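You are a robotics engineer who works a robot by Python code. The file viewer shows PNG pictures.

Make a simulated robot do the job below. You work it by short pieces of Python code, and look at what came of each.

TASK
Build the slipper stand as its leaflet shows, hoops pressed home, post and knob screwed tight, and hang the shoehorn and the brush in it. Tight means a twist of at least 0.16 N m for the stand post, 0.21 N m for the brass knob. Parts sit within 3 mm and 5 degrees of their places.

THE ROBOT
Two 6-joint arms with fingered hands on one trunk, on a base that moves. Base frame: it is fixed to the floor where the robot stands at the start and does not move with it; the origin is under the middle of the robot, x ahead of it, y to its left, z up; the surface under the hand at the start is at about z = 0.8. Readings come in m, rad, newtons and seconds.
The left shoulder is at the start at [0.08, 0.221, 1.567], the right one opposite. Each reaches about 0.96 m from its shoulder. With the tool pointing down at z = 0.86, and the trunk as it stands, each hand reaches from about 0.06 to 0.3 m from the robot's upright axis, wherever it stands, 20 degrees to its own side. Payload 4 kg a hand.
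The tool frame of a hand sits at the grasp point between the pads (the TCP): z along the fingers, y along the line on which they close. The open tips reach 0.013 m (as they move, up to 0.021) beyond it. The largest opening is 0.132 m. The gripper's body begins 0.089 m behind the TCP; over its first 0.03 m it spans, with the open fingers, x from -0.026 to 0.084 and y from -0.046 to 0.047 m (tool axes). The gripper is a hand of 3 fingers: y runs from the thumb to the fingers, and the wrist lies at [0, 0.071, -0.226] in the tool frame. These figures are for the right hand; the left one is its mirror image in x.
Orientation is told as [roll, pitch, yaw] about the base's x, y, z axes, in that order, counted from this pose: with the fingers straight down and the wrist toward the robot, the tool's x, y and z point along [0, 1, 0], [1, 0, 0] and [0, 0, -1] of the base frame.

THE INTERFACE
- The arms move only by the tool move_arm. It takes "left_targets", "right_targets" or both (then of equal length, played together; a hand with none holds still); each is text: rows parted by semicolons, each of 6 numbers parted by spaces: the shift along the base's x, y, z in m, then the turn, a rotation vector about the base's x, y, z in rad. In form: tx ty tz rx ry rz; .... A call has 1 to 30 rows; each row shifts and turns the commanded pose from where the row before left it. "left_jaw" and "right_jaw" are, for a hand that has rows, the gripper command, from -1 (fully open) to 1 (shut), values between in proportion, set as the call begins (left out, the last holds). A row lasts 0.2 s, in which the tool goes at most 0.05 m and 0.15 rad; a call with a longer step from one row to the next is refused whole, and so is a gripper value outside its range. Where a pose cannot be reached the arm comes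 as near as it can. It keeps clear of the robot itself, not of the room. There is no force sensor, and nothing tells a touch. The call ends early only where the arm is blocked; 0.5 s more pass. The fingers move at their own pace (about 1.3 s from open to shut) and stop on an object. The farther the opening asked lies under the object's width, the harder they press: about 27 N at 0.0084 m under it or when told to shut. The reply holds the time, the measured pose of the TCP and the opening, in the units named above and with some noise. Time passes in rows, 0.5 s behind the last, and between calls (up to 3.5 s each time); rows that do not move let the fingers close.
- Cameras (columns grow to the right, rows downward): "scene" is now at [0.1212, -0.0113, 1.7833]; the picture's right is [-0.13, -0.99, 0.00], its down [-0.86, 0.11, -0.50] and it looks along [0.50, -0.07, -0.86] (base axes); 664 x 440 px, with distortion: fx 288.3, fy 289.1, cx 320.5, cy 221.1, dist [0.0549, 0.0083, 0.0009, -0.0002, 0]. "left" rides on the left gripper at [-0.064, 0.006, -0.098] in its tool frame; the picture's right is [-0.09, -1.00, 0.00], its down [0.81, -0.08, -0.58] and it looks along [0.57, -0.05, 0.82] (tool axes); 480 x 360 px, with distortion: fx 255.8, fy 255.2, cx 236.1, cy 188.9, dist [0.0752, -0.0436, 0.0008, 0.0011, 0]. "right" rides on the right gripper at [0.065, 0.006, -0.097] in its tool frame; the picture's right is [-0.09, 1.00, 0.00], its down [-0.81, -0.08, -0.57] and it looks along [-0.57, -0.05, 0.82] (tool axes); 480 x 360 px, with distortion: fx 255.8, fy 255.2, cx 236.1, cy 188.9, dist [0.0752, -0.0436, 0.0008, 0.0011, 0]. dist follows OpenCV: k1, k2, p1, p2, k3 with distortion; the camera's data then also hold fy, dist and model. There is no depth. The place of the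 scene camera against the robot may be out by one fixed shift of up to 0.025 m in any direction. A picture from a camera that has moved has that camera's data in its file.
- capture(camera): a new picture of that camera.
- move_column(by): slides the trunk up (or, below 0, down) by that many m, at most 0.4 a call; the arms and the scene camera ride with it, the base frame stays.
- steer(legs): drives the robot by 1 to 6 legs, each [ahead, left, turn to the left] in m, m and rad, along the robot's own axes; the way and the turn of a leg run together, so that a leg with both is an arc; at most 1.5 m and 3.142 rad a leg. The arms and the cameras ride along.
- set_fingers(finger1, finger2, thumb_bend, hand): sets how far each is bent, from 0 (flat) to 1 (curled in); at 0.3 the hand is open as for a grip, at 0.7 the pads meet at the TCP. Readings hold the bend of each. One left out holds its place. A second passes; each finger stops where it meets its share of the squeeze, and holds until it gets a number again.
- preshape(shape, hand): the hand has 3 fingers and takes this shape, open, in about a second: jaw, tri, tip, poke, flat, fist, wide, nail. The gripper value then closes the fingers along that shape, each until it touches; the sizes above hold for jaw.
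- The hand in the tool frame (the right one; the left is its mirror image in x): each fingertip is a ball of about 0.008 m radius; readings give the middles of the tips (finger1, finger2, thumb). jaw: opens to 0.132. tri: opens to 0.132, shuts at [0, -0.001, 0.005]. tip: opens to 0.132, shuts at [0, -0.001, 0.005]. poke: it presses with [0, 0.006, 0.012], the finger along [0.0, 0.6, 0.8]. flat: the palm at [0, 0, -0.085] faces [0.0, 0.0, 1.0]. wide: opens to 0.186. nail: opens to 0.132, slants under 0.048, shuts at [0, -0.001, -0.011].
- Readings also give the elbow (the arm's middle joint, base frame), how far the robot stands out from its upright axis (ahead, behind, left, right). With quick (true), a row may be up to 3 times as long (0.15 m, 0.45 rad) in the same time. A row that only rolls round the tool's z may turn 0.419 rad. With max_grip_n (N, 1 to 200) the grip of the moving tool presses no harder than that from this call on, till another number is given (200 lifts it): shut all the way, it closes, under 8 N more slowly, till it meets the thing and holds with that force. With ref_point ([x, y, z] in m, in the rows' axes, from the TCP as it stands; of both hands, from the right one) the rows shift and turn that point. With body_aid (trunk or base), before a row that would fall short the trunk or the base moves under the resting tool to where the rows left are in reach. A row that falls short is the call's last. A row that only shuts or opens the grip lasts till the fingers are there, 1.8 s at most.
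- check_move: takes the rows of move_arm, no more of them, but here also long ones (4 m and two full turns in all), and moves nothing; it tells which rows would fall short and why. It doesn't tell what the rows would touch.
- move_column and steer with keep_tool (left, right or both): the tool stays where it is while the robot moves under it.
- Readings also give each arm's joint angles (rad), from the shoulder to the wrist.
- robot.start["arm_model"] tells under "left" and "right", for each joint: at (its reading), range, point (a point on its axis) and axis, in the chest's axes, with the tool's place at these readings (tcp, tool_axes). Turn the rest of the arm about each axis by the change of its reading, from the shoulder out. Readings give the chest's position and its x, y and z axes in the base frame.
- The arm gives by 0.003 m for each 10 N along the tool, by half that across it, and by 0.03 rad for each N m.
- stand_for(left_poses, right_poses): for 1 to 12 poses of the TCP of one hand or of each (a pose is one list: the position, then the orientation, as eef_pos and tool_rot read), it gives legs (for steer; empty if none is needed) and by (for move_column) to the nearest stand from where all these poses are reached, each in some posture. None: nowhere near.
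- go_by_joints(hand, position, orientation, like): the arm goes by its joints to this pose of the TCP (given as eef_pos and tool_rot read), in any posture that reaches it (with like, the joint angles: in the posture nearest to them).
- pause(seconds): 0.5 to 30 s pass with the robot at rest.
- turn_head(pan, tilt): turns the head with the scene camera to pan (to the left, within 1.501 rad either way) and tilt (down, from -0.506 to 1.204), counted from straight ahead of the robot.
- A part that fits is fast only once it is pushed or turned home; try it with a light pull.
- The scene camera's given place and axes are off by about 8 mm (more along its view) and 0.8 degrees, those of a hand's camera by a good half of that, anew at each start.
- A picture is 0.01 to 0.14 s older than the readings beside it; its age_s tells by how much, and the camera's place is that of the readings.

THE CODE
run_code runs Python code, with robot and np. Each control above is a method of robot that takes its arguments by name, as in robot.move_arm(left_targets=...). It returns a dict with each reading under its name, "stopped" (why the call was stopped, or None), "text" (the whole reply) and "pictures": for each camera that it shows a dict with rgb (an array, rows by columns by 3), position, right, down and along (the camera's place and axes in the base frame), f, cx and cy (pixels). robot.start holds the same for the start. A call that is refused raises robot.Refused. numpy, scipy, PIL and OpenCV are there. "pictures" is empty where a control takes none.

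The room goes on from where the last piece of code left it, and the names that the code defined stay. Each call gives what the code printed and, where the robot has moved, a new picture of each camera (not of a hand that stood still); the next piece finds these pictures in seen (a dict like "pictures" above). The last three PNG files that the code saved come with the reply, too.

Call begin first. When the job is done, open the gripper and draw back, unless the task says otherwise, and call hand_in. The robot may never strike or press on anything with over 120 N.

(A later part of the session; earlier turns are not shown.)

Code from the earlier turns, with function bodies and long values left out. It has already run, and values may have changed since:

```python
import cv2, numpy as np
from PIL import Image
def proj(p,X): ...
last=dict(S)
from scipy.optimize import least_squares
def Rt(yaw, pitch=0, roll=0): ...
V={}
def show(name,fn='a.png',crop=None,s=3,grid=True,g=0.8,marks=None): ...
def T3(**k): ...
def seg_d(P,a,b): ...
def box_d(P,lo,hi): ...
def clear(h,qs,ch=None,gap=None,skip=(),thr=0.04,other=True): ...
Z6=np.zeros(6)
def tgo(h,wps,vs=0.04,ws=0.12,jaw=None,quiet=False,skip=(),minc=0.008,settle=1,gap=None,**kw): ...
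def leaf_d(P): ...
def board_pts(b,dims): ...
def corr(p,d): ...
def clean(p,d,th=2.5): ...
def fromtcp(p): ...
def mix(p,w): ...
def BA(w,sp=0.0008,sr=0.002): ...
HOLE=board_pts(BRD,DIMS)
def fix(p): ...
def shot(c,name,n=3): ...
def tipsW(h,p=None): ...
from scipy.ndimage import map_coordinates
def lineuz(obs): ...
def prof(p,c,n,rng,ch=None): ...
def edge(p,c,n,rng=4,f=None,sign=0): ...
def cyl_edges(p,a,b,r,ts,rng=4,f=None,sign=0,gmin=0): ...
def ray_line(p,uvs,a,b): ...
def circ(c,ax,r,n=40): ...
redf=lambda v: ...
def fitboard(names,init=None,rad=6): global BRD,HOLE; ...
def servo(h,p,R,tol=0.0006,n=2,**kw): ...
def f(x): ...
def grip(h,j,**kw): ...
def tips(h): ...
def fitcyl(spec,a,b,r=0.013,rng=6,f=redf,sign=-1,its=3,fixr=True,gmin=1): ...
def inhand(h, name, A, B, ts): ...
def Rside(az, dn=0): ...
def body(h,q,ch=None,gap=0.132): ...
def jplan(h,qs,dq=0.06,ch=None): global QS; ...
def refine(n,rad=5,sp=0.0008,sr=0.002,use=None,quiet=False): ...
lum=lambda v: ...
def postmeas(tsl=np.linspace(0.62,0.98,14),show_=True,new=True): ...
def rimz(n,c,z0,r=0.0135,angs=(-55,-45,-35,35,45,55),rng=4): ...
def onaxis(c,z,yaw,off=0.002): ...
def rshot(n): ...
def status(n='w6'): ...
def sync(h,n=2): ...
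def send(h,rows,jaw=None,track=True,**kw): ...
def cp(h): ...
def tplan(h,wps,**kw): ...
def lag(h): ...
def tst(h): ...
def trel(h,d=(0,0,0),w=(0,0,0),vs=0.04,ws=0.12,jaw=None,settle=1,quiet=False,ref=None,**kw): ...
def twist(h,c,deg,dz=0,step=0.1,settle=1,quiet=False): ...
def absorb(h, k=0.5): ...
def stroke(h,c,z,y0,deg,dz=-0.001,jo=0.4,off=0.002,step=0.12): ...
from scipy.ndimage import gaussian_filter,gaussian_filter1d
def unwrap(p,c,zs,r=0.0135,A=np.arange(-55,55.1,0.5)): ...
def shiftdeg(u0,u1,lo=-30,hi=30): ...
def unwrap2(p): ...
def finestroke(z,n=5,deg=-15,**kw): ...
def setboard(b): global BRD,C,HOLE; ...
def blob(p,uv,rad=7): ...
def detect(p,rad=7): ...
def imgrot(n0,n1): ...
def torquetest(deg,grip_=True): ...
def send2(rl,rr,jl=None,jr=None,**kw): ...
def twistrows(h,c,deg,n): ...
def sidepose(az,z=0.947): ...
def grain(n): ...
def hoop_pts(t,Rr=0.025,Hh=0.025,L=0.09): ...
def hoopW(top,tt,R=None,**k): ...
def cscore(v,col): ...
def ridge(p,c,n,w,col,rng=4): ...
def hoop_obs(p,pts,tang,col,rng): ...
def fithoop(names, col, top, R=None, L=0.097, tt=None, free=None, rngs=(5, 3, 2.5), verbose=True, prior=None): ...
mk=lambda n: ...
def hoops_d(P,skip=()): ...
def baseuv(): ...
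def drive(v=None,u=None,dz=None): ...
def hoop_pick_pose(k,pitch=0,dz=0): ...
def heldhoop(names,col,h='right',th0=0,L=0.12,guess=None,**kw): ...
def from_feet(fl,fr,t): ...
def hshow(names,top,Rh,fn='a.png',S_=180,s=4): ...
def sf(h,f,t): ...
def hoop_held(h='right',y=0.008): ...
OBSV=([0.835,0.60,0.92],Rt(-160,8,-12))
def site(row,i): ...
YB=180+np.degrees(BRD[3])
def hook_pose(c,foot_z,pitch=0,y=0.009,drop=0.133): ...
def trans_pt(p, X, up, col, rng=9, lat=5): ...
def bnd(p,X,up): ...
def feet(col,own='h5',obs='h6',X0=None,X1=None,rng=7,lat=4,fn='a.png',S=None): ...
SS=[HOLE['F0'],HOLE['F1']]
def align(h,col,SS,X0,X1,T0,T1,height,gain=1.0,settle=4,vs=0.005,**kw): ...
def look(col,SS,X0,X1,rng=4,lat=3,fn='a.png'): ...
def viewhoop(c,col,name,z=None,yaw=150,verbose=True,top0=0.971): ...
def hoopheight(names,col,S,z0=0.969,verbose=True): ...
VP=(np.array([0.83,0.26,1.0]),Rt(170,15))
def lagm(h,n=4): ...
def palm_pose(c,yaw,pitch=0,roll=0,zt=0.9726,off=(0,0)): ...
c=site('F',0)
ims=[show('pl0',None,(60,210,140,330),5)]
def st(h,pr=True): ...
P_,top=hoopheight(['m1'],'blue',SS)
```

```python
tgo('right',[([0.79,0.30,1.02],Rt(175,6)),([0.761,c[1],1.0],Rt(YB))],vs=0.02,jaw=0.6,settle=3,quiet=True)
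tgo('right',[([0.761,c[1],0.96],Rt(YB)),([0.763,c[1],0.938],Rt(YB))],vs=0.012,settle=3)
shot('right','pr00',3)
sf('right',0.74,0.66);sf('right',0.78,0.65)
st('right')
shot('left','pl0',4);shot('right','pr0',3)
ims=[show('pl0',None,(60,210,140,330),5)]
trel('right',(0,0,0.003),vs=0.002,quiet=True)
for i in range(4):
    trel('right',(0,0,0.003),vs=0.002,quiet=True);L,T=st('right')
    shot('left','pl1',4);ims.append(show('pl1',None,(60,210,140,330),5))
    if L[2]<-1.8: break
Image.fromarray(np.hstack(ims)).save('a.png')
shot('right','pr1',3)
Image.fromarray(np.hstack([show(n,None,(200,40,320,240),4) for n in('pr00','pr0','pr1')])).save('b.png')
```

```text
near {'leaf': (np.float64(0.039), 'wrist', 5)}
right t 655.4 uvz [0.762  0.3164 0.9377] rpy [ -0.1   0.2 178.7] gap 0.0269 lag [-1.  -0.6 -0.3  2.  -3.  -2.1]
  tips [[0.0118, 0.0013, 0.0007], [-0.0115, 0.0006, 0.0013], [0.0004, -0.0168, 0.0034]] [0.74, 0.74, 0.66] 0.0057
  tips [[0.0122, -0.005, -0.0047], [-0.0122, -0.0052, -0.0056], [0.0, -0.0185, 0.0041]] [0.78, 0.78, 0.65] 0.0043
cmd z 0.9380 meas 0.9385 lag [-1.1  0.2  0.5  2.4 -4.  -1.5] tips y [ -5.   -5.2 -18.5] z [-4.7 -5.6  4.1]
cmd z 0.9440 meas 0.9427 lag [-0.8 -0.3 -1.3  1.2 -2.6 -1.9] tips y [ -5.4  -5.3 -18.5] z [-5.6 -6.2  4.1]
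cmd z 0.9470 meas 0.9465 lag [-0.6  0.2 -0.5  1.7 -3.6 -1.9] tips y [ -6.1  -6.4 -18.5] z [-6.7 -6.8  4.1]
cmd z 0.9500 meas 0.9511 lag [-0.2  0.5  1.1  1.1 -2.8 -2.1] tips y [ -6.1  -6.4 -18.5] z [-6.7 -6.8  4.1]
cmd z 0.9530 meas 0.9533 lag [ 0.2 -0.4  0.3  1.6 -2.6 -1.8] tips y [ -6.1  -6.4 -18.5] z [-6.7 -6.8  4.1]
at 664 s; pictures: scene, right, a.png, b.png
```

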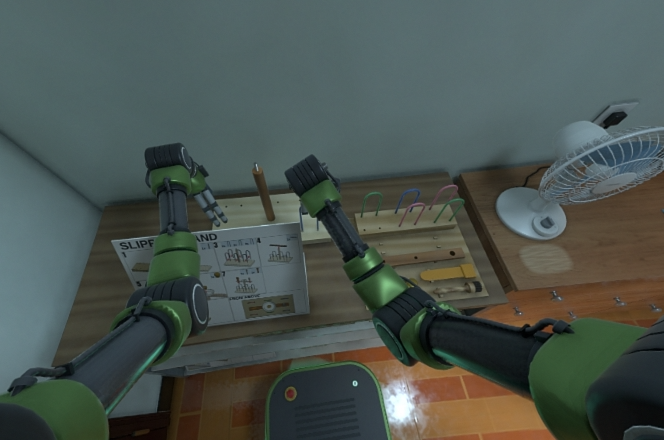

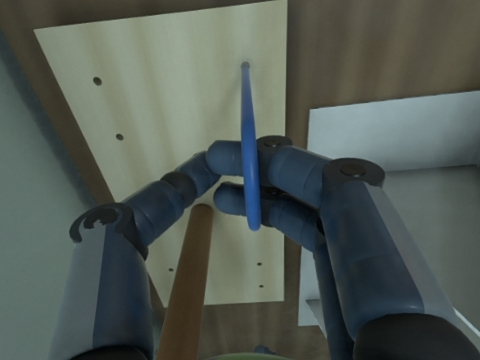

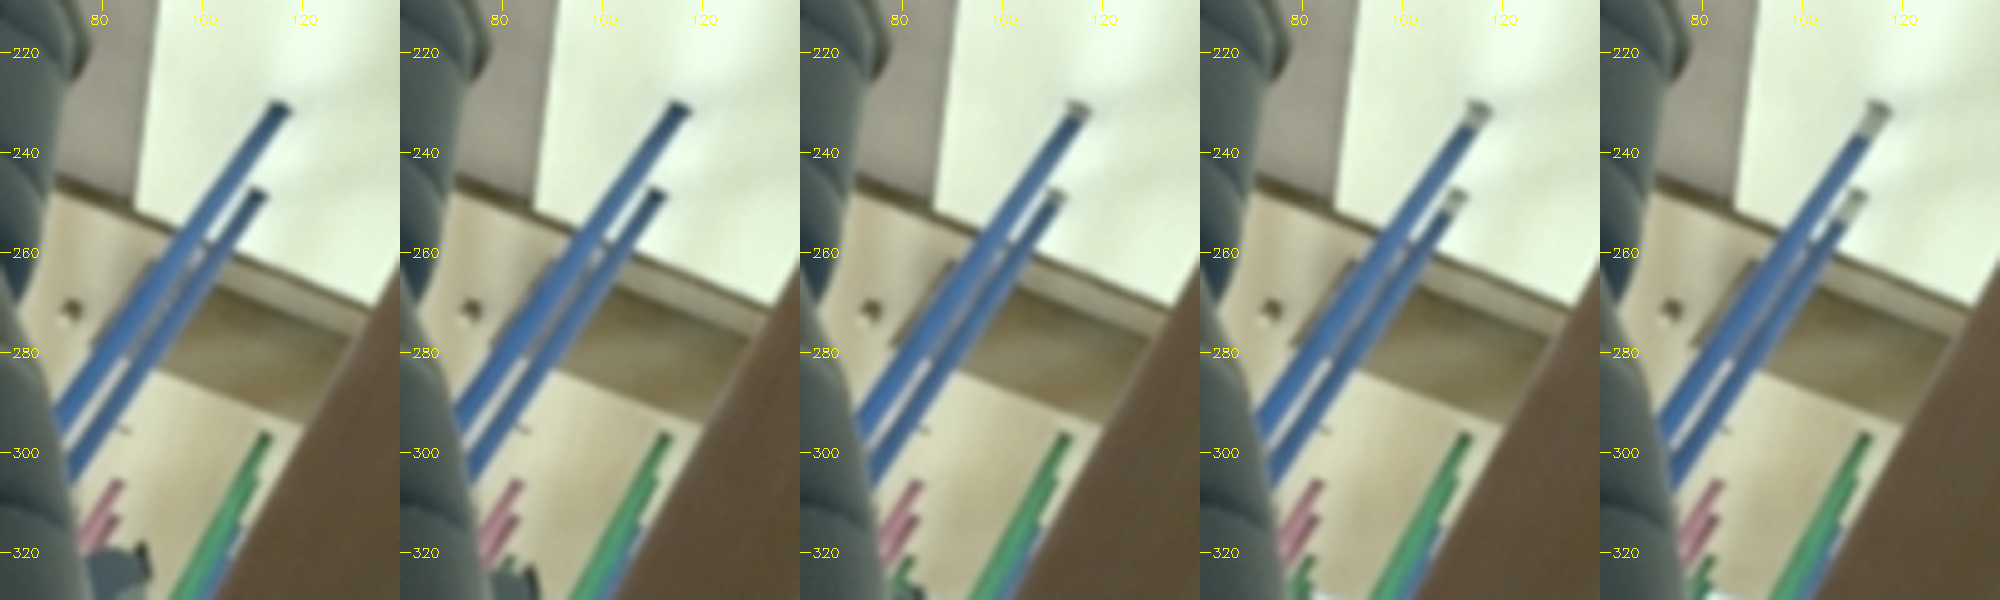

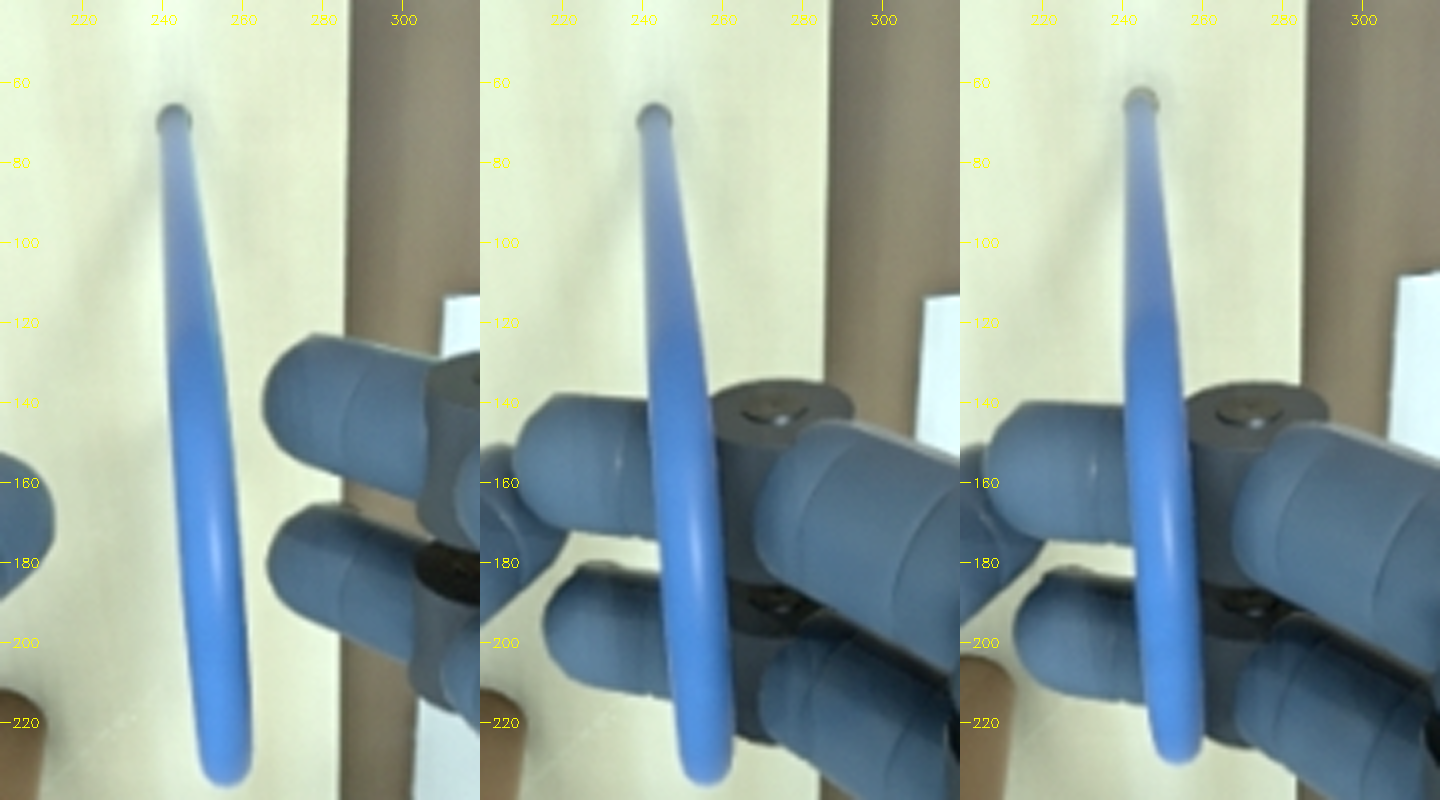

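```python
def greyshow(n): return show(n,None,(100,220,130,260),10,grid=False)
ims=[greyshow('pl0'),greyshow('pl1')]
for i in range(7):
    trel('right',(0,0,-0.002),vs=0.001,quiet=True);L,T=st('right')
    shot('left','pl2',6);ims.append(greyshow('pl2'))
ims.append(ims[0])
Image.fromarray(np.vstack([np.hstack(ims[:5]),np.hstack(ims[5:])])).save('a.png')
shot('right','pr2',3)
Image.fromarray(np.hstack([show(n,None,(200,40,320,240),4) for n in('pr0','pr1','pr2')])).save('b.png')
```

```text
cmd z 0.9510 meas 0.9511 lag [ 0.3 -0.3  0.1  1.6 -2.9 -2.7] tips y [ -6.1  -6.4 -18.5] z [-6.7 -6.8  4.1]
cmd z 0.9490 meas 0.9489 lag [ 0.4  0.9 -0.1  1.6 -3.  -1.9] tips y [ -6.1  -6.4 -18.5] z [-6.7 -6.8  4.1]
cmd z 0.9470 meas 0.9470 lag [ 0.6  0.8 -0.   1.7 -2.9 -1.7] tips y [ -6.1  -6.4 -18.5] z [-6.7 -6.8  4.1]
cmd z 0.9450 meas 0.9445 lag [ 0.   0.3 -0.5  1.7 -3.3 -2.2] tips y [ -6.1  -6.4 -18.5] z [-6.7 -6.8  4.1]
cmd z 0.9430 meas 0.9438 lag [ 0.9  0.5  0.8  1.7 -3.4 -2.6] tips y [ -6.1  -6.4 -18.5] z [-6.7 -6.8  4.1]
cmd z 0.9410 meas 0.9415 lag [ 0.8 -0.3  0.5  1.7 -3.2 -2.5] tips y [ -6.1  -6.4 -18.5] z [-6.7 -6.8  4.1]
cmd z 0.9390 meas 0.9388 lag [ 0.  -0.3 -0.2  2.1 -3.2 -2.5] tips y [ -4.8  -4.8 -18.5] z [-5.2 -5.3  4.1]
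at 672 s; pictures: scene, right, a.png, b.png
```

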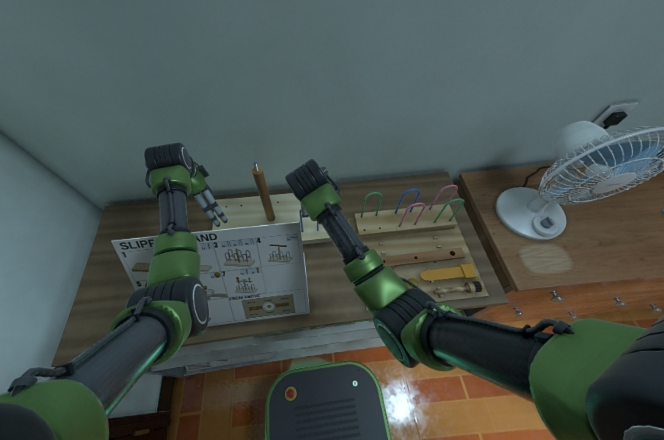

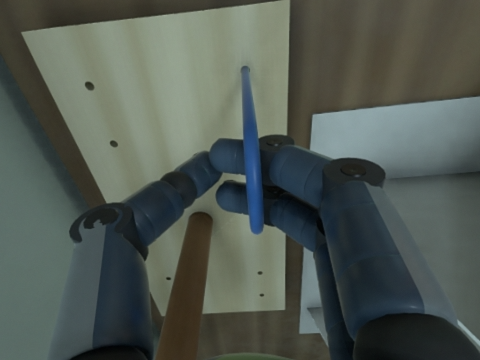

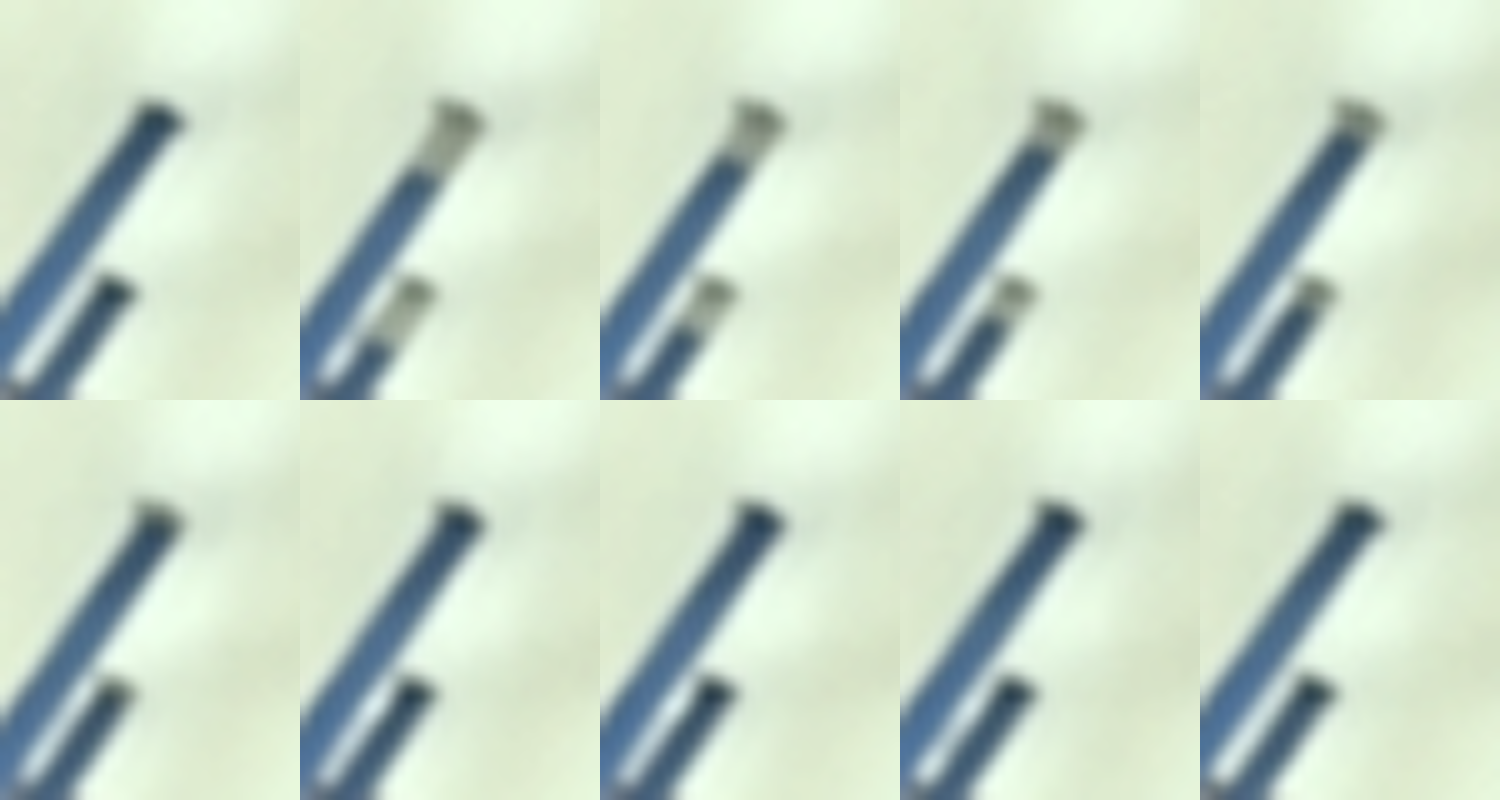

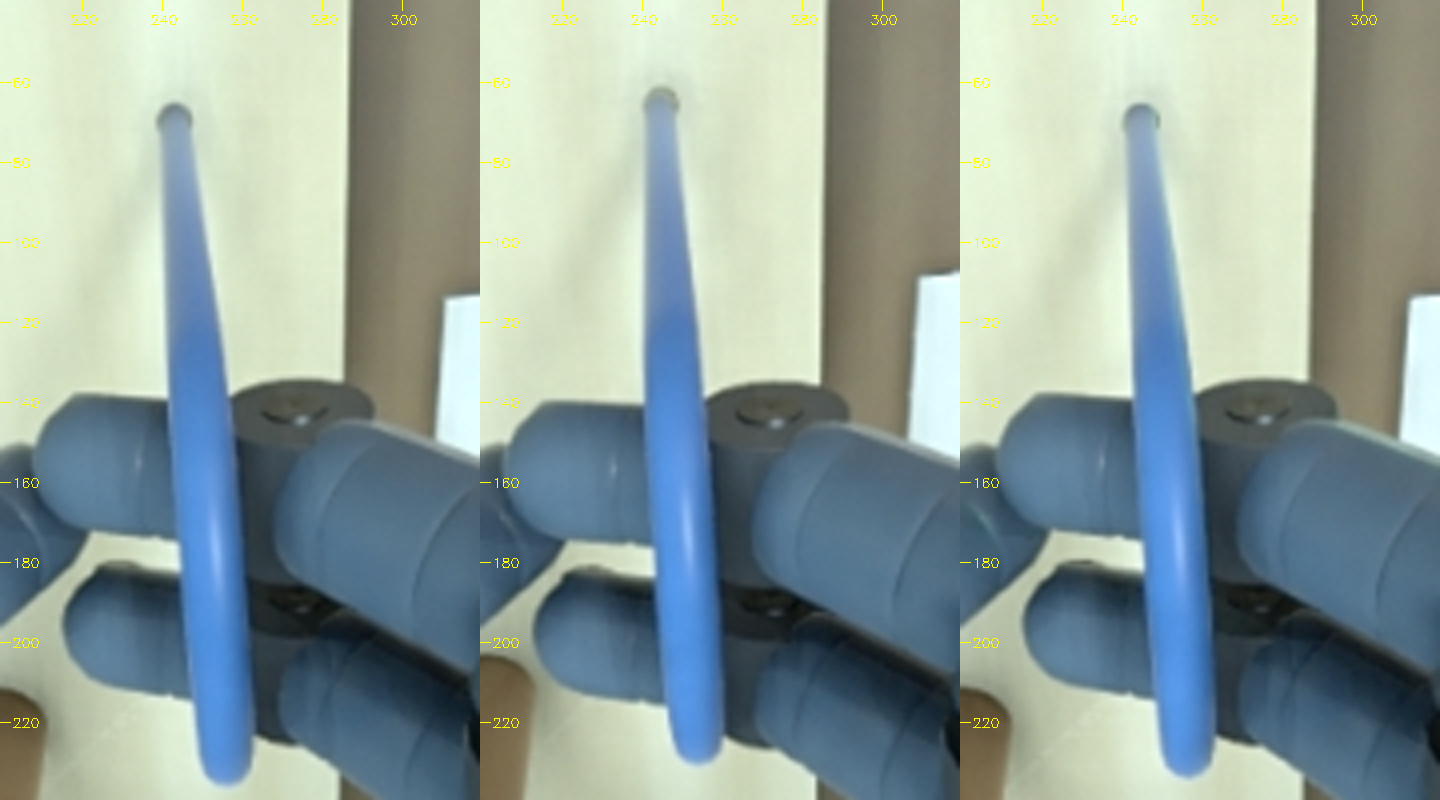

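```python
sync('left',1)
for yaw in(-160,-170,180,170):
  for pit in (0,5,8):
    try:
        rows,e,m=tplan('left',[([0.86,0.56,0.87],Rt(yaw,pit))],verbose=False);print(yaw,pit,round(e,4),round(m,2),clear('left',QS,gap=0.05))
    except Exception as ex: print(ex)
```

```text
-160 0 0.0 0.19 {'leaf': (np.float64(0.006), 'fore', 2), 'post': (np.float64(0.026), 'wrist', 2), 'board': (np.float64(0.024), 'finger', 2)}
-160 5 0.0 0.22 {'leaf': (np.float64(0.014), 'fore', 1), 'post': (np.float64(0.024), 'wrist', 1), 'board': (np.float64(0.022), 'finger', 1)}
-160 8 0.0 0.21 {'leaf': (np.float64(0.022), 'fore', 1), 'post': (np.float64(0.025), 'wrist', 1), 'board': (np.float64(0.02), 'finger', 1)}
-170 0 0.0 0.1 {'leaf': (np.float64(0.006), 'fore', 2), 'post': (np.float64(0.038), 'wrist', 2), 'board': (np.float64(0.024), 'finger', 2)}
-170 5 0.0 0.09 {'leaf': (np.float64(0.013), 'fore', 2), 'post': (np.float64(0.036), 'wrist', 2), 'board': (np.float64(0.022), 'finger', 2)}
-170 8 0.0 0.08 {'leaf': (np.float64(0.02), 'fore', 2), 'post': (np.float64(0.036), 'wrist', 2), 'board': (np.float64(0.02), 'finger', 2)}
180 0 0.0269 0.0 {'leaf': (np.float64(0.004), 'fore', 3), 'post': (np.float64(0.027), 'wrist', 3), 'board': (np.float64(0.021), 'finger', 3)}
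180 5 0.0288 0.0 {'leaf': (np.float64(0.011), 'fore', 3), 'post': (np.float64(0.024), 'wrist', 3), 'board': (np.float64(0.019), 'finger', 3)}
180 8 0.0297 0.0 {'leaf': (np.float64(0.019), 'fore', 3), 'post': (np.float64(0.024), 'wrist', 3), 'board': (np.float64(0.017), 'finger', 3)}
170 0 0.0703 0.0 {'leaf': (np.float64(-0.0), 'fore', 4), 'post': (np.float64(0.002), 'wrist', 4), 'board': (np.float64(0.014), 'finger', 4)}
170 5 0.0733 0.0 {'leaf': (np.float64(0.007), 'fore', 4), 'post': (np.float64(-0.002), 'wrist', 4), 'board': (np.float64(0.013), 'finger', 4)}
170 8 0.0748 0.0 {'leaf': (np.float64(0.017), 'fore', 4), 'wall': (np.float64(0.039), 'finger', 4), 'table': (np.float64(0.037), 'finger', 4), 'post': (np.float64(-0.002), 'wrist', 4), 'board': (np.float64(0.011), 'finger', 4)}
at 672 s; pictures: scene
```

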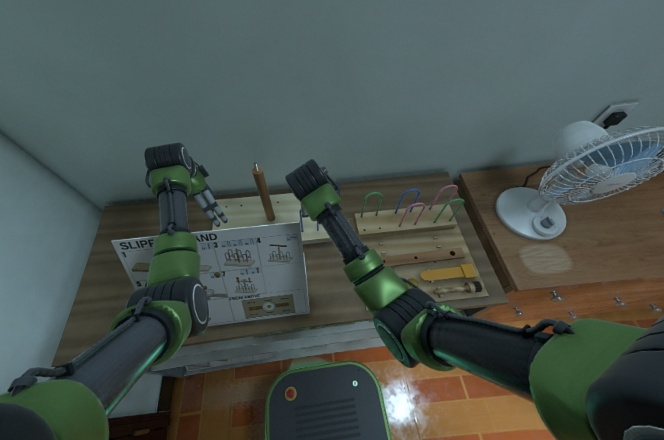

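```python
ims=[]
for i,p in enumerate([[0.868,0.56,0.88],[0.885,0.548,0.88]]):
    tgo('left',[(p,Rt(-163,8))],vs=0.02,jaw=0.25,settle=3)
    n='hl%d'%i;shot('left',n,8);refine(n)
    for k in('B5',):
        q=proj(V[n],[HOLE[k]])[0];th=np.linspace(0,2*np.pi,13)[:-1]
        d=HOLE[k]-V[n]['position'];print(k,q,'off-axis deg',np.degrees(np.arctan2(np.hypot(*d[:2]),-d[2])),'dist',np.linalg.norm(d))
        mk=proj(V[n],[HOLE[k]+[0,0,-z] for z in(0,0.006,0.012,0.018,0.024)])
        ims.append(show(n,None,(int(q[0])-20,int(q[1])-20,int(q[0])+20,int(q[1])+20),16,marks=mk,g=0.6))
Image.fromarray(np.hstack(ims)).save('a.png');show('hl1','b.png',None,2)
```

```text
near {'leaf': (np.float64(0.031), 'fore', 2), 'wall': (np.float64(0.018), 'finger', 3), 'post': (np.float64(0.031), 'wrist', 3), 'board': (np.float64(0.03), 'finger', 3)}
left t 674.3 uvz [0.8675 0.5602 0.8808] rpy [  -2.7   -7.6 -162.6] gap 0.0489 lag [-0.5  0.2  0.8  5.8  1.3  2.6]
hl0 holes 5 shift [-0.2  0.2  0.4] [-0.5  0.  -0.7] res 0.05
B5 [301.9536  95.7735] off-axis deg 13.566217686711784 dist 0.1481040546952218
near {'leaf': (np.float64(0.039), 'fore', 0), 'wall': (np.float64(0.022), 'finger', 1), 'post': (np.float64(0.024), 'wrist', 1), 'board': (np.float64(0.03), 'finger', 0)}
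left t 675.4 uvz [0.8858 0.5472 0.8803] rpy [  -2.7   -7.6 -162.6] gap 0.0495 lag [ 0.8 -0.8  0.3  5.8  1.3  2.6]
hl1 holes 5 shift [-0.2  1.1  1.3] [-0.7  0.2 -1.1] res 0.09
B5 [282.4562  56.3256] off-axis deg 5.301024221960544 dist 0.1451574117315554
at 675 s; pictures: scene, left, a.png, b.png
```

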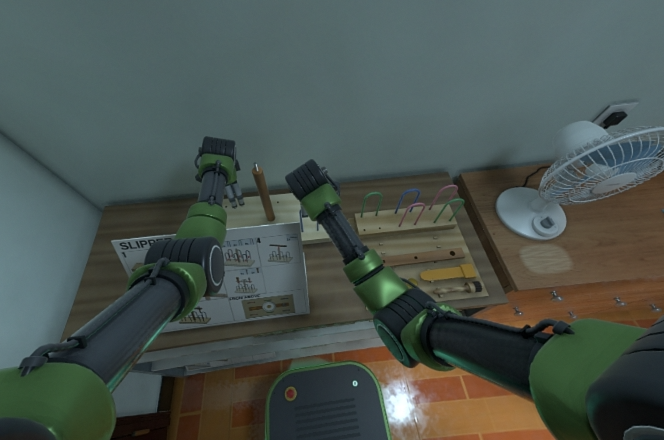

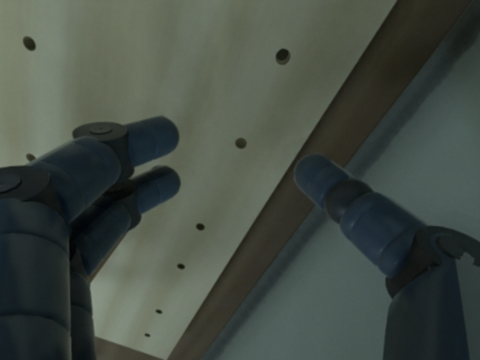

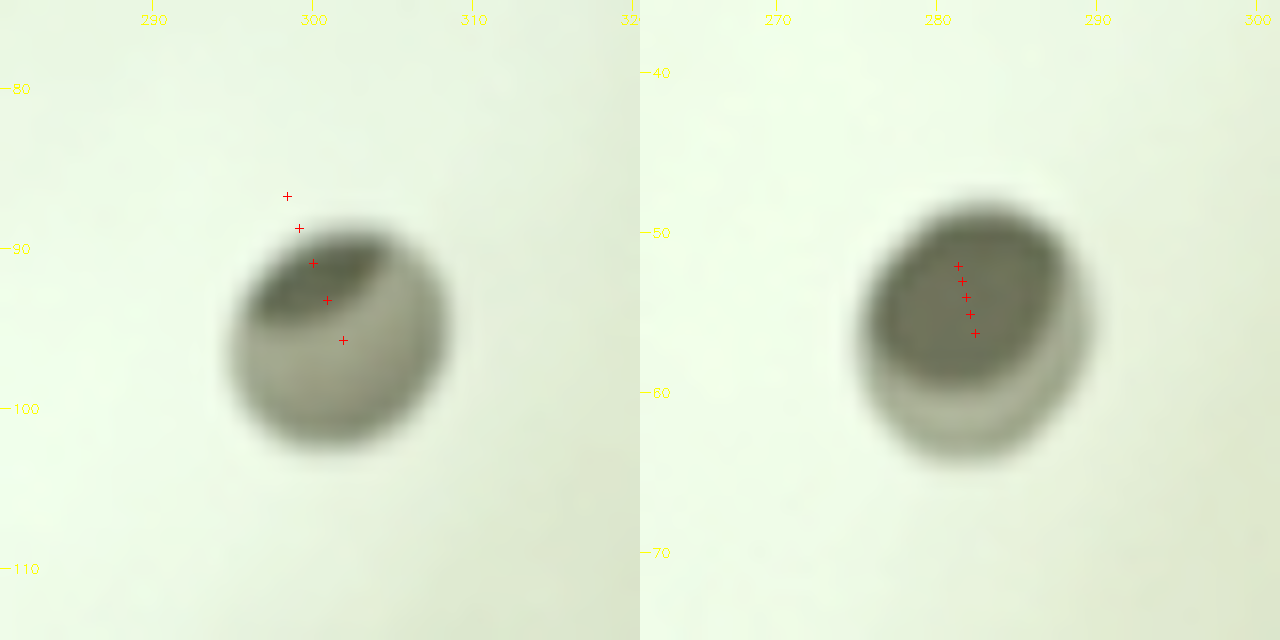

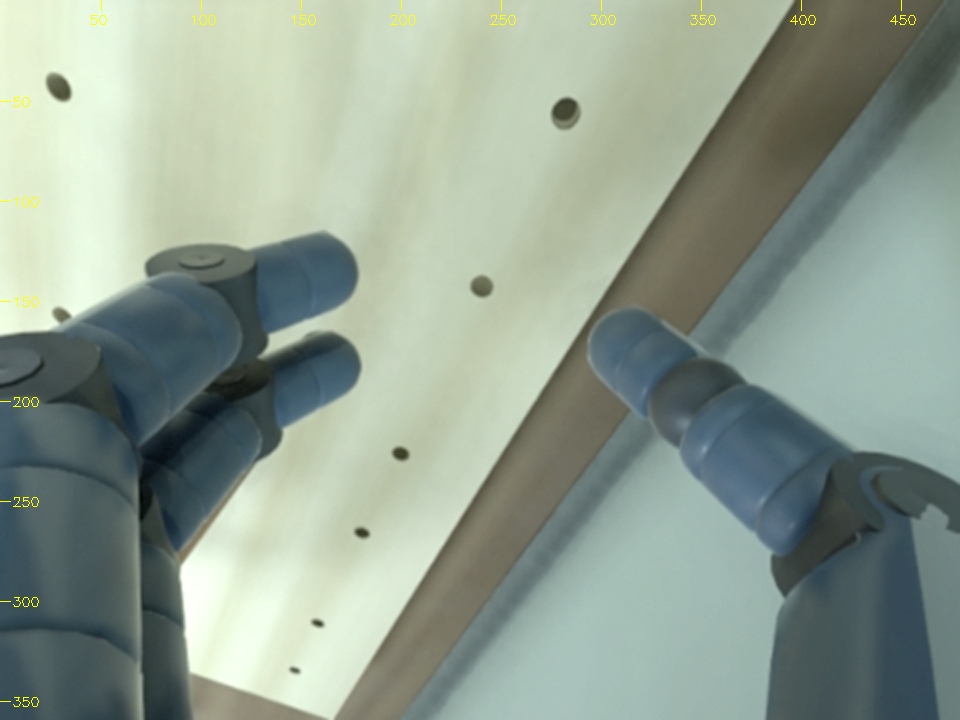

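```python
def holefit(n,k,R=12):
    p=V[n];q=proj(p,[HOLE[k]])[0];x0,y0=int(q[0])-R,int(q[1])-R
    im=np.asarray(p['rgb']).astype(float)[y0:y0+2*R+1,x0:x0+2*R+1].mean(2)
    ss=4;th=np.linspace(0,2*np.pi,48,endpoint=False)
    gx,gy=np.meshgrid((np.arange((2*R+1)*ss)+0.5)/ss-0.5+x0,(np.arange((2*R+1)*ss)+0.5)/ss-0.5+y0)
    def disc(c,r):
        P=proj(p,c+r*np.c_[np.cos(th),np.sin(th),0*th]);m=P.mean(0);A=np.linalg.lstsq(np.c_[np.cos(th),np.sin(th)],P-m,rcond=None)[0];Ai=np.linalg.inv(A)
        d=np.stack([gx-m[0],gy-m[1]],-1)@Ai;rr=np.linalg.norm(d,axis=-1);return np.clip(0.5-(rr-1)*np.linalg.norm(A[0])*ss,0,1)
    def f(x):
        c=HOLE[k]+[x[0]*1e-3,x[1]*1e-3,0];a=disc(c,x[2]*5e-4);b=disc(c-[0,0,x[3]*1e-3],x[2]*5e-4)*a
        B=[gaussian_filter(z,x[4]*ss).reshape(2*R+1,ss,2*R+1,ss).mean((1,3)).ravel() for z in(1-a,(1-a)*(gx-x0),(1-a)*(gy-y0),a-b,(a-b)*(gx-x0),b)]
        B=np.array(B).T;w=np.linalg.lstsq(B,im.ravel(),rcond=None)[0];return B@w-im.ravel()
    s=least_squares(f,[0,0,7.3,19,0.6],diff_step=None,x_scale=[.1,.1,.1,1,.1],jac='3-point');return s.x.round(2),s.fun.std().round(2)
for n in('hl0','hl1'): print(n,holefit(n,'B5'))
for n,ks in(('hl1',['B4','F5','B3']),('l1',['F5','B5','F4','B4']),('m1',['B0','B1','B2','F2'])):
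    for k in ks: print(n,k,holefit(n,k,9))
```

```text
hl0 (array([-0.04, -0.09,  6.9 , 19.2 ,  0.59]), np.float64(1.96))
hl1 (array([ 0.03, -0.09,  6.98, 21.01,  0.59]), np.float64(1.43))
hl1 B4 (array([ -0.  ,  -0.07,   6.82, 245.88,   0.68]), np.float64(2.07))
hl1 F5 (array([-0.22, -1.73,  4.66,  9.05,  3.28]), np.float64(0.39))
hl1 B3 (array([ 0.04,  0.04,  6.5 , 19.15,  0.74]), np.float64(1.17))
l1 F5 (array([  0.74,   0.13,   6.67, -56.55,   0.74]), np.float64(1.9))
l1 B5 (array([0.46, 0.31, 6.48, 1.62, 0.73]), np.float64(1.67))
l1 F4 (array([  0.73,   0.29,   6.57, -51.45,   0.7 ]), np.float64(1.74))
l1 B4 (array([  0.48,   0.4 ,   6.44, -61.11,   0.75]), np.float64(1.15))
m1 B0 (array([ 0.04,  0.12,  6.77, 97.11,  0.44]), np.float64(1.78))
m1 B1 (array([0.01, 0.04, 6.69, 5.42, 0.58]), np.float64(1.72))
m1 B2 (array([-0.03,  0.04,  6.48, 16.85,  0.65]), np.float64(2.23))
m1 F2 (array([ -0.04,  -0.08,   6.19, 244.66,   0.41]), np.float64(2.57))
at 675 s; pictures: none, as the robot has not moved
```

```python
tgo('left',[([0.85,0.58,0.92],Rt(-160,8,-5)),OBSV],vs=0.02,jaw=0.25,settle=1,quiet=True);send('left',[Z6],jaw=-1)
def pulltrack(col='blue',n=10,step=0.0007,h='right',stop=None):
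    out=[]
    for i in range(n+1):
        if i: trel(h,(0,0,step),vs=0.002,quiet=True,settle=2)
        p=shot(h,'pt',4);im=np.asarray(p['rgb']).astype(float)
        sc=cscore(im.reshape(-1,3),col).reshape(im.shape[:2])
        # lowest row of the hoop, top edge of the finger
        sub=gaussian_filter(sc,0.7)[200:260,215:290];prof_=sub.max(1);thr=0.5*(np.median(prof_[:12])+np.median(prof_[-8:]));j=np.where(prof_>thr)[0].max();row=200+j+(prof_[j]-thr)/(prof_[j]-prof_[min(j+1,59)]+1e-9)
        g=gaussian_filter(im.mean(2),0.7)[125:150,222:232].mean(1);thr=0.5*(g[:4].mean()+g[-4:].mean());j=np.where(g>thr)[0].max();fr=125+j+(g[j]-thr)/(g[j]-g[j+1])
        D=detect(p,5);hs=[D[k] for k in('B0','B1') if k in D]
        out.append((cp(h)[0][2],row,fr));print('cmd %.4f hoop row %.2f finger row %.2f'%out[-1],np.round(hs,2).tolist(),'lagz',lagm(h,1)[2])
    return np.array(out)
B0_=pulltrack(n=9)
```

```text
cmd 0.9390 hoop row 232.55 finger row 138.17 [[88.83, 84.69], [113.09, 142.71]] lagz -0.2
cmd 0.9397 hoop row 232.46 finger row 138.20 [[88.86, 84.61], [113.19, 142.66]] lagz -0.9
cmd 0.9404 hoop row 232.31 finger row 139.12 [[89.51, 84.62], [113.59, 142.35]] lagz -0.9
cmd 0.9411 hoop row 232.93 finger row 140.53 [[90.14, 84.57], [114.14, 142.09]] lagz -0.1
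cmd 0.9418 hoop row 230.94 finger row 138.27 [[90.18, 84.53], [114.18, 142.06]] lagz -0.8
cmd 0.9425 hoop row 230.89 finger row 139.50 [[90.82, 84.58], [114.54, 141.86]] lagz 0.3
cmd 0.9432 hoop row 233.16 finger row 141.37 [[91.0, 84.07], [114.73, 141.28]] lagz -0.1
Traceback (most recent call last):
  File "code119", line 14, in <module>
    B0_=pulltrack(n=9)
  File "code119", line 10, in pulltrack
    g=gaussian_filter(im.mean(2),0.7)[125:150,222:232].mean(1);thr=0.5*(g[:4].mean()+g[-4:].mean());j=np.where(g>thr)[0].max();fr=125+j+(g[j]-thr)/(g[j]-g[j+1])
                                                                                                                                                         ~^^^^^
IndexError: index 25 is out of bounds for axis 0 with size 25
at 686 s; pictures: scene, right, left
```

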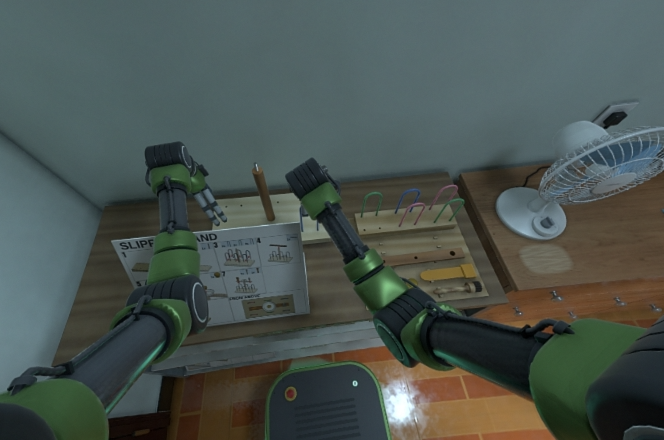

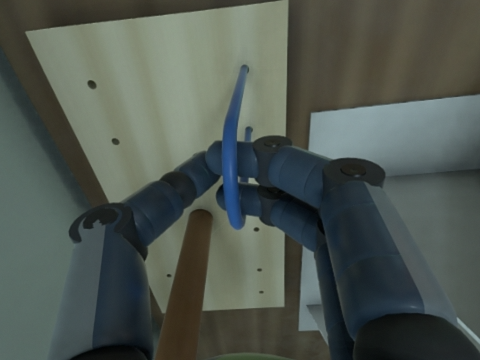

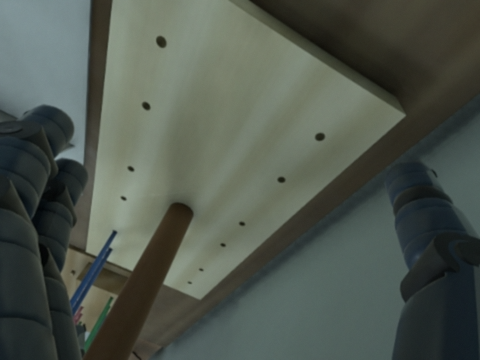

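```python
trel('right',(0,0,-0.006),vs=0.003,quiet=True)
sf('right',0.72,0.62);sf('right',0.62,0.6)
tgo('right',[([0.762,c[1],0.985],Rt(YB))],vs=0.012,jaw=0.55,quiet=True)
tgo('right',[([c[0]+0.001,c[1],0.9751],Rt(YB))],vs=0.01,settle=3)
def topu(n,S,col='blue',quiet=True):
    p=refine(n,quiet=True);cc=(S[0]+S[1])/2
    # lean from the near leg, 85 to 110 mm over the board
    out=[]
    for z in(0.09,0.1,0.11,0.12):
        A=S[0]+[0,0.0 if z<0.115 else 0.001,z];q=proj(p,[A])[0];e=proj(p,[A+[0.001,0,0]])[0]-q;ss=np.linspace(-14,14,113)
        pts=q+ss[:,None]*e;im=np.asarray(p['rgb']).astype(float)
        v=np.stack([map_coordinates(im[...,k],[pts[:,1],pts[:,0]],order=1) for k in range(3)],-1);sc=cscore(v,col);w=np.clip(sc-0.5*(sc.max()+np.median(sc)),0,None);out.append((w*ss).sum()/w.sum()/z*0.138)
    return np.round(out,1)
shot('right','r',3);print('before',topu('r',SS))
send('right',[Z6],jaw=1,max_grip_n=200);st('right')
trel('right',(-0.001,0,-0.007),vs=0.002,quiet=True);st('right');st('right')
shot('right','r',3);print('pressed',topu('r',SS))
trel('right',(0,0,0.018),vs=0.004,quiet=True);send('right',[Z6],jaw=0.7);st('right')
shot('right','r',3);print('released',topu('r',SS))
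trel('right',(0,0,-0.011),vs=0.004,quiet=True);st('right')
shot('right','r',3);print('beside',topu('r',SS));show('r','a.png',(140,20,340,220),4,marks=proj(V['r'],list(SS)))
```

```text
tips [[0.0128, 0.0042, 0.0036], [-0.0118, 0.0041, 0.0034], [0.0001, -0.0216, 0.0035]] [0.72, 0.72, 0.62] 0.0136
  tips [[0.0123, 0.0217, 0.0048], [-0.0121, 0.0211, 0.0048], [-0.0005, -0.0251, 0.0037]] [0.62, 0.62, 0.61] 0.033
right t 692.3 uvz [0.7579 0.317  0.9739] rpy [ -0.1   0.2 178.7] gap 0.0298 lag [ 0.8 -0.  -1.2  1.9 -3.  -2.1]
before [9.7 9.8 9.9 9.7]
cmd z 0.9751 meas 0.9790 lag [ 1.3 -0.3  3.9  2.5 -6.6 -1.4] tips y [ 6.8  6.9 -1.6] z [ 5.2  4.9 -0.3]
cmd z 0.9681 meas 0.9789 lag [ 2.1 -0.5 10.8  2.4 -9.3 -1.1] tips y [ 7.2  6.9 -1.6] z [ 4.4  4.9 -0.3]
cmd z 0.9681 meas 0.9789 lag [ 2.1 -0.5 10.8  2.4 -9.2 -1.1] tips y [ 7.2  6.9 -1.6] z [ 4.4  4.9 -0.3]
pressed [0.2 0.2 0.3 0.3]
cmd z 0.9861 meas 0.9860 lag [-0.5  1.3 -0.1  0.6 -3.5 -2.5] tips y [ 17.8  17.4 -18.5] z [5.8 4.7 3.9]
released [0.3 0.2 0.3 0.3]
cmd z 0.9751 meas 0.9750 lag [-0.6  0.5 -0.1  1.2 -4.2 -2.9] tips y [ 17.8  17.4 -18.5] z [5.8 4.7 3.9]
beside [0.2 0.2 0.2 0.2]
at 701 s; pictures: scene, right, a.png
```

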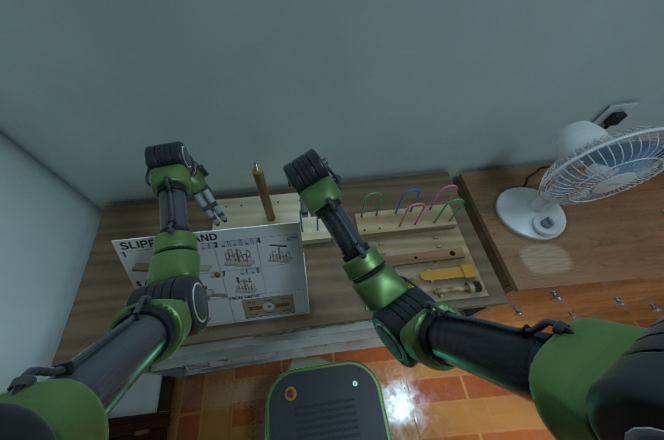

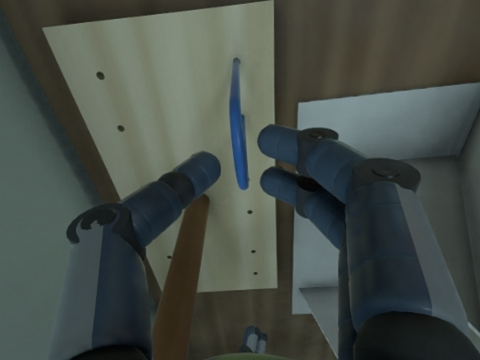

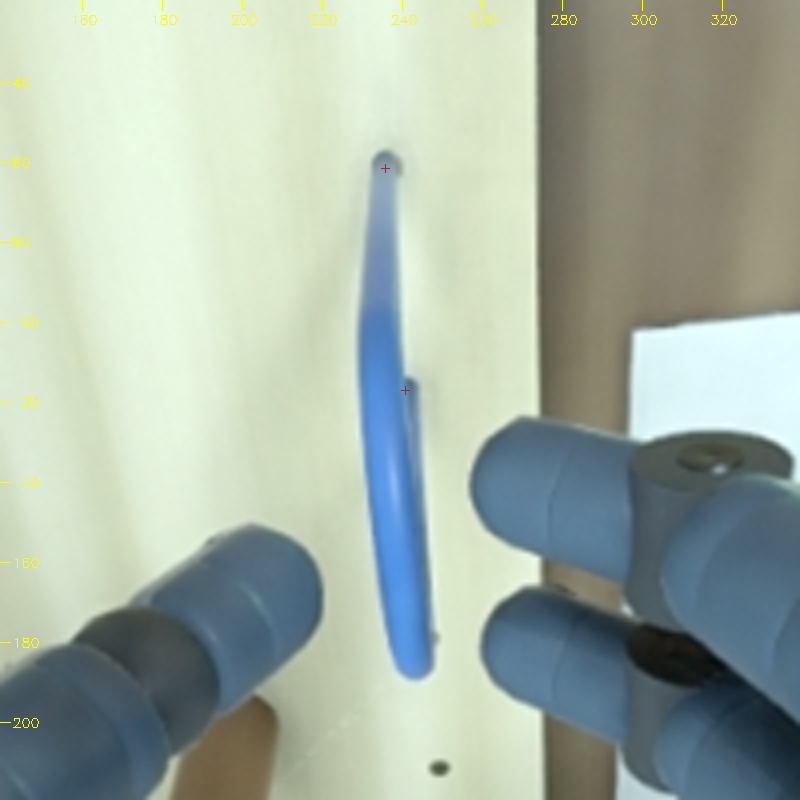

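```python
trel('right',(-0.005,0,0),vs=0.002,quiet=True)
ims=[]
for i in range(6):
    trel('right',(-0.001,0,0),vs=0.002,quiet=True,settle=2);L,T=st('right')
    shot('right','r',3);t_=topu('r',SS);print('   lean mm',t_,'tcp u (board-registered)',V['r']['tool'][0].round(4) if 'tool' in V['r'] else None);ims.append(show('r',None,(190,40,300,200),3,grid=False))
trel('right',(0.008,0,0),vs=0.002,quiet=True,settle=2);shot('right','r',3);print('after',topu('r',SS))
Image.fromarray(np.hstack(ims)).save('a.png')
```

```text
cmd z 0.9751 meas 0.9758 lag [ 0.1  0.4  0.7  1.3 -3.9 -3.4] tips y [ 17.8  17.4 -18.5] z [5.8 4.7 3.9]
   lean mm [0.7 0.7 0.8 0.6] tcp u (board-registered) [0.7501 0.3175 0.9758]
cmd z 0.9751 meas 0.9757 lag [-0.5  0.6  0.6  1.2 -3.8 -2.5] tips y [ 17.8  17.4 -18.5] z [5.8 4.7 3.9]
   lean mm [0.7 0.5 0.5 0.4] tcp u (board-registered) [0.7485 0.3176 0.9756]
cmd z 0.9751 meas 0.9758 lag [-0.2  1.1  0.7  0.9 -4.1 -2.1] tips y [ 17.8  17.4 -18.5] z [5.8 4.7 3.9]
   lean mm [0.4 0.4 0.4 0.4] tcp u (board-registered) [0.7478 0.3181 0.9758]
cmd z 0.9751 meas 0.9753 lag [ 0.6  0.6  0.2  1.5 -4.1 -2.6] tips y [ 17.8  17.4 -19.8] z [5.8 4.7 4.1]
   lean mm [0.7 0.7 0.7 0.6] tcp u (board-registered) [0.7477 0.3176 0.9753]
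cmd z 0.9751 meas 0.9762 lag [ 1.   0.2  1.1  1.4 -3.5 -2.6] tips y [ 17.8  17.4 -19.2] z [5.8 4.7 4. ]
   lean mm [-9.7 -9.6 -9.5 -9.3] tcp u (board-registered) [0.747  0.3172 0.9761]
cmd z 0.9751 meas 0.9748 lag [-1.   1.4 -0.3  1.5 -3.3 -2.7] tips y [ 17.8  17.4 -19.2] z [5.8 4.7 4. ]
   lean mm [-10.2 -10.1 -10.   -9.8] tcp u (board-registered) [0.744  0.3184 0.9747]
after [-10.2 -10.2 -10.1  -9.8]
at 710 s; pictures: scene, right, a.png
```

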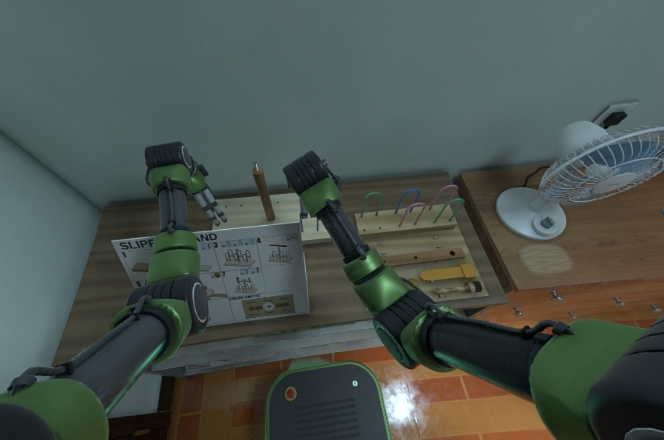

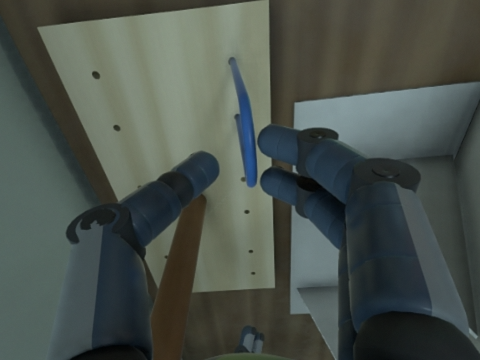

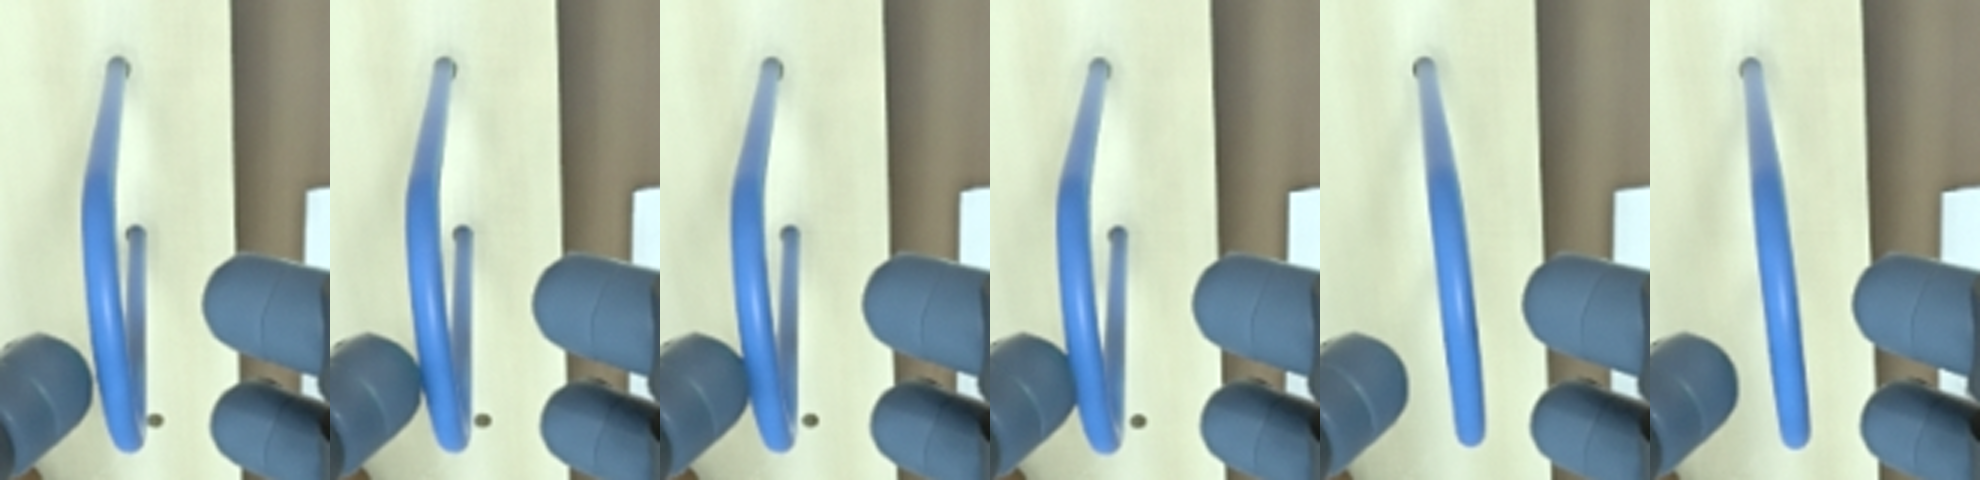

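```python
def press(S,col,pitch=0,h='right',du=0.0,depth=0.007,yaw=None,z=0.9696):
    cc=(S[0]+S[1])/2;R=Rt(YB if yaw is None else yaw,pitch);ap=np.array([cc[0]+du,cc[1],z]);p=ap-0.0055*R[:,2]
    tgo(h,[(p,R)],vs=0.006,settle=2,quiet=True,skip=('hoops',),minc=-0.01)
    send(h,[Z6],jaw=1,max_grip_n=200);st(h)
    trel(h,(0,0,-depth),vs=0.002,quiet=True);L,T=st(h)
    shot(h,'r',3);print('pressed',topu('r',S,col))
    trel(h,np.array([0,0,depth+0.004]),vs=0.004,quiet=True,settle=0);trel(h,-0.012*R[:,2],vs=0.004,quiet=True);st(h)
    shot(h,'r',3);t_=topu('r',S,col);print('released',t_);return t_
send('right',[Z6],jaw=0.55)
press(SS,'blue')
show('r','a.png',(140,20,340,220),4,marks=proj(V['r'],list(SS)));pass
```

```text
cmd z 0.9751 meas 0.9795 lag [ 0.5  2.2  4.4  1.7 -7.4 -3. ] tips y [ 6.   5.3 -2.5] z [4.4 5.  1. ]
cmd z 0.9681 meas 0.9798 lag [ 0.8  2.1 11.7  3.1 -9.6 -1.6] tips y [ 6.   5.3 -2.5] z [4.4 5.  1. ]
pressed [-0.3 -0.2 -0.1 -0.1]
cmd z 0.9911 meas 0.9915 lag [-0.6  0.9  0.4  1.1 -3.3 -1.8] tips y [1.  1.7 1.1] z [ 3.6  1.9 -1.2]
released [-0.1 -0.1 -0.   0.1]
at 718 s; pictures: scene, right, a.png
```

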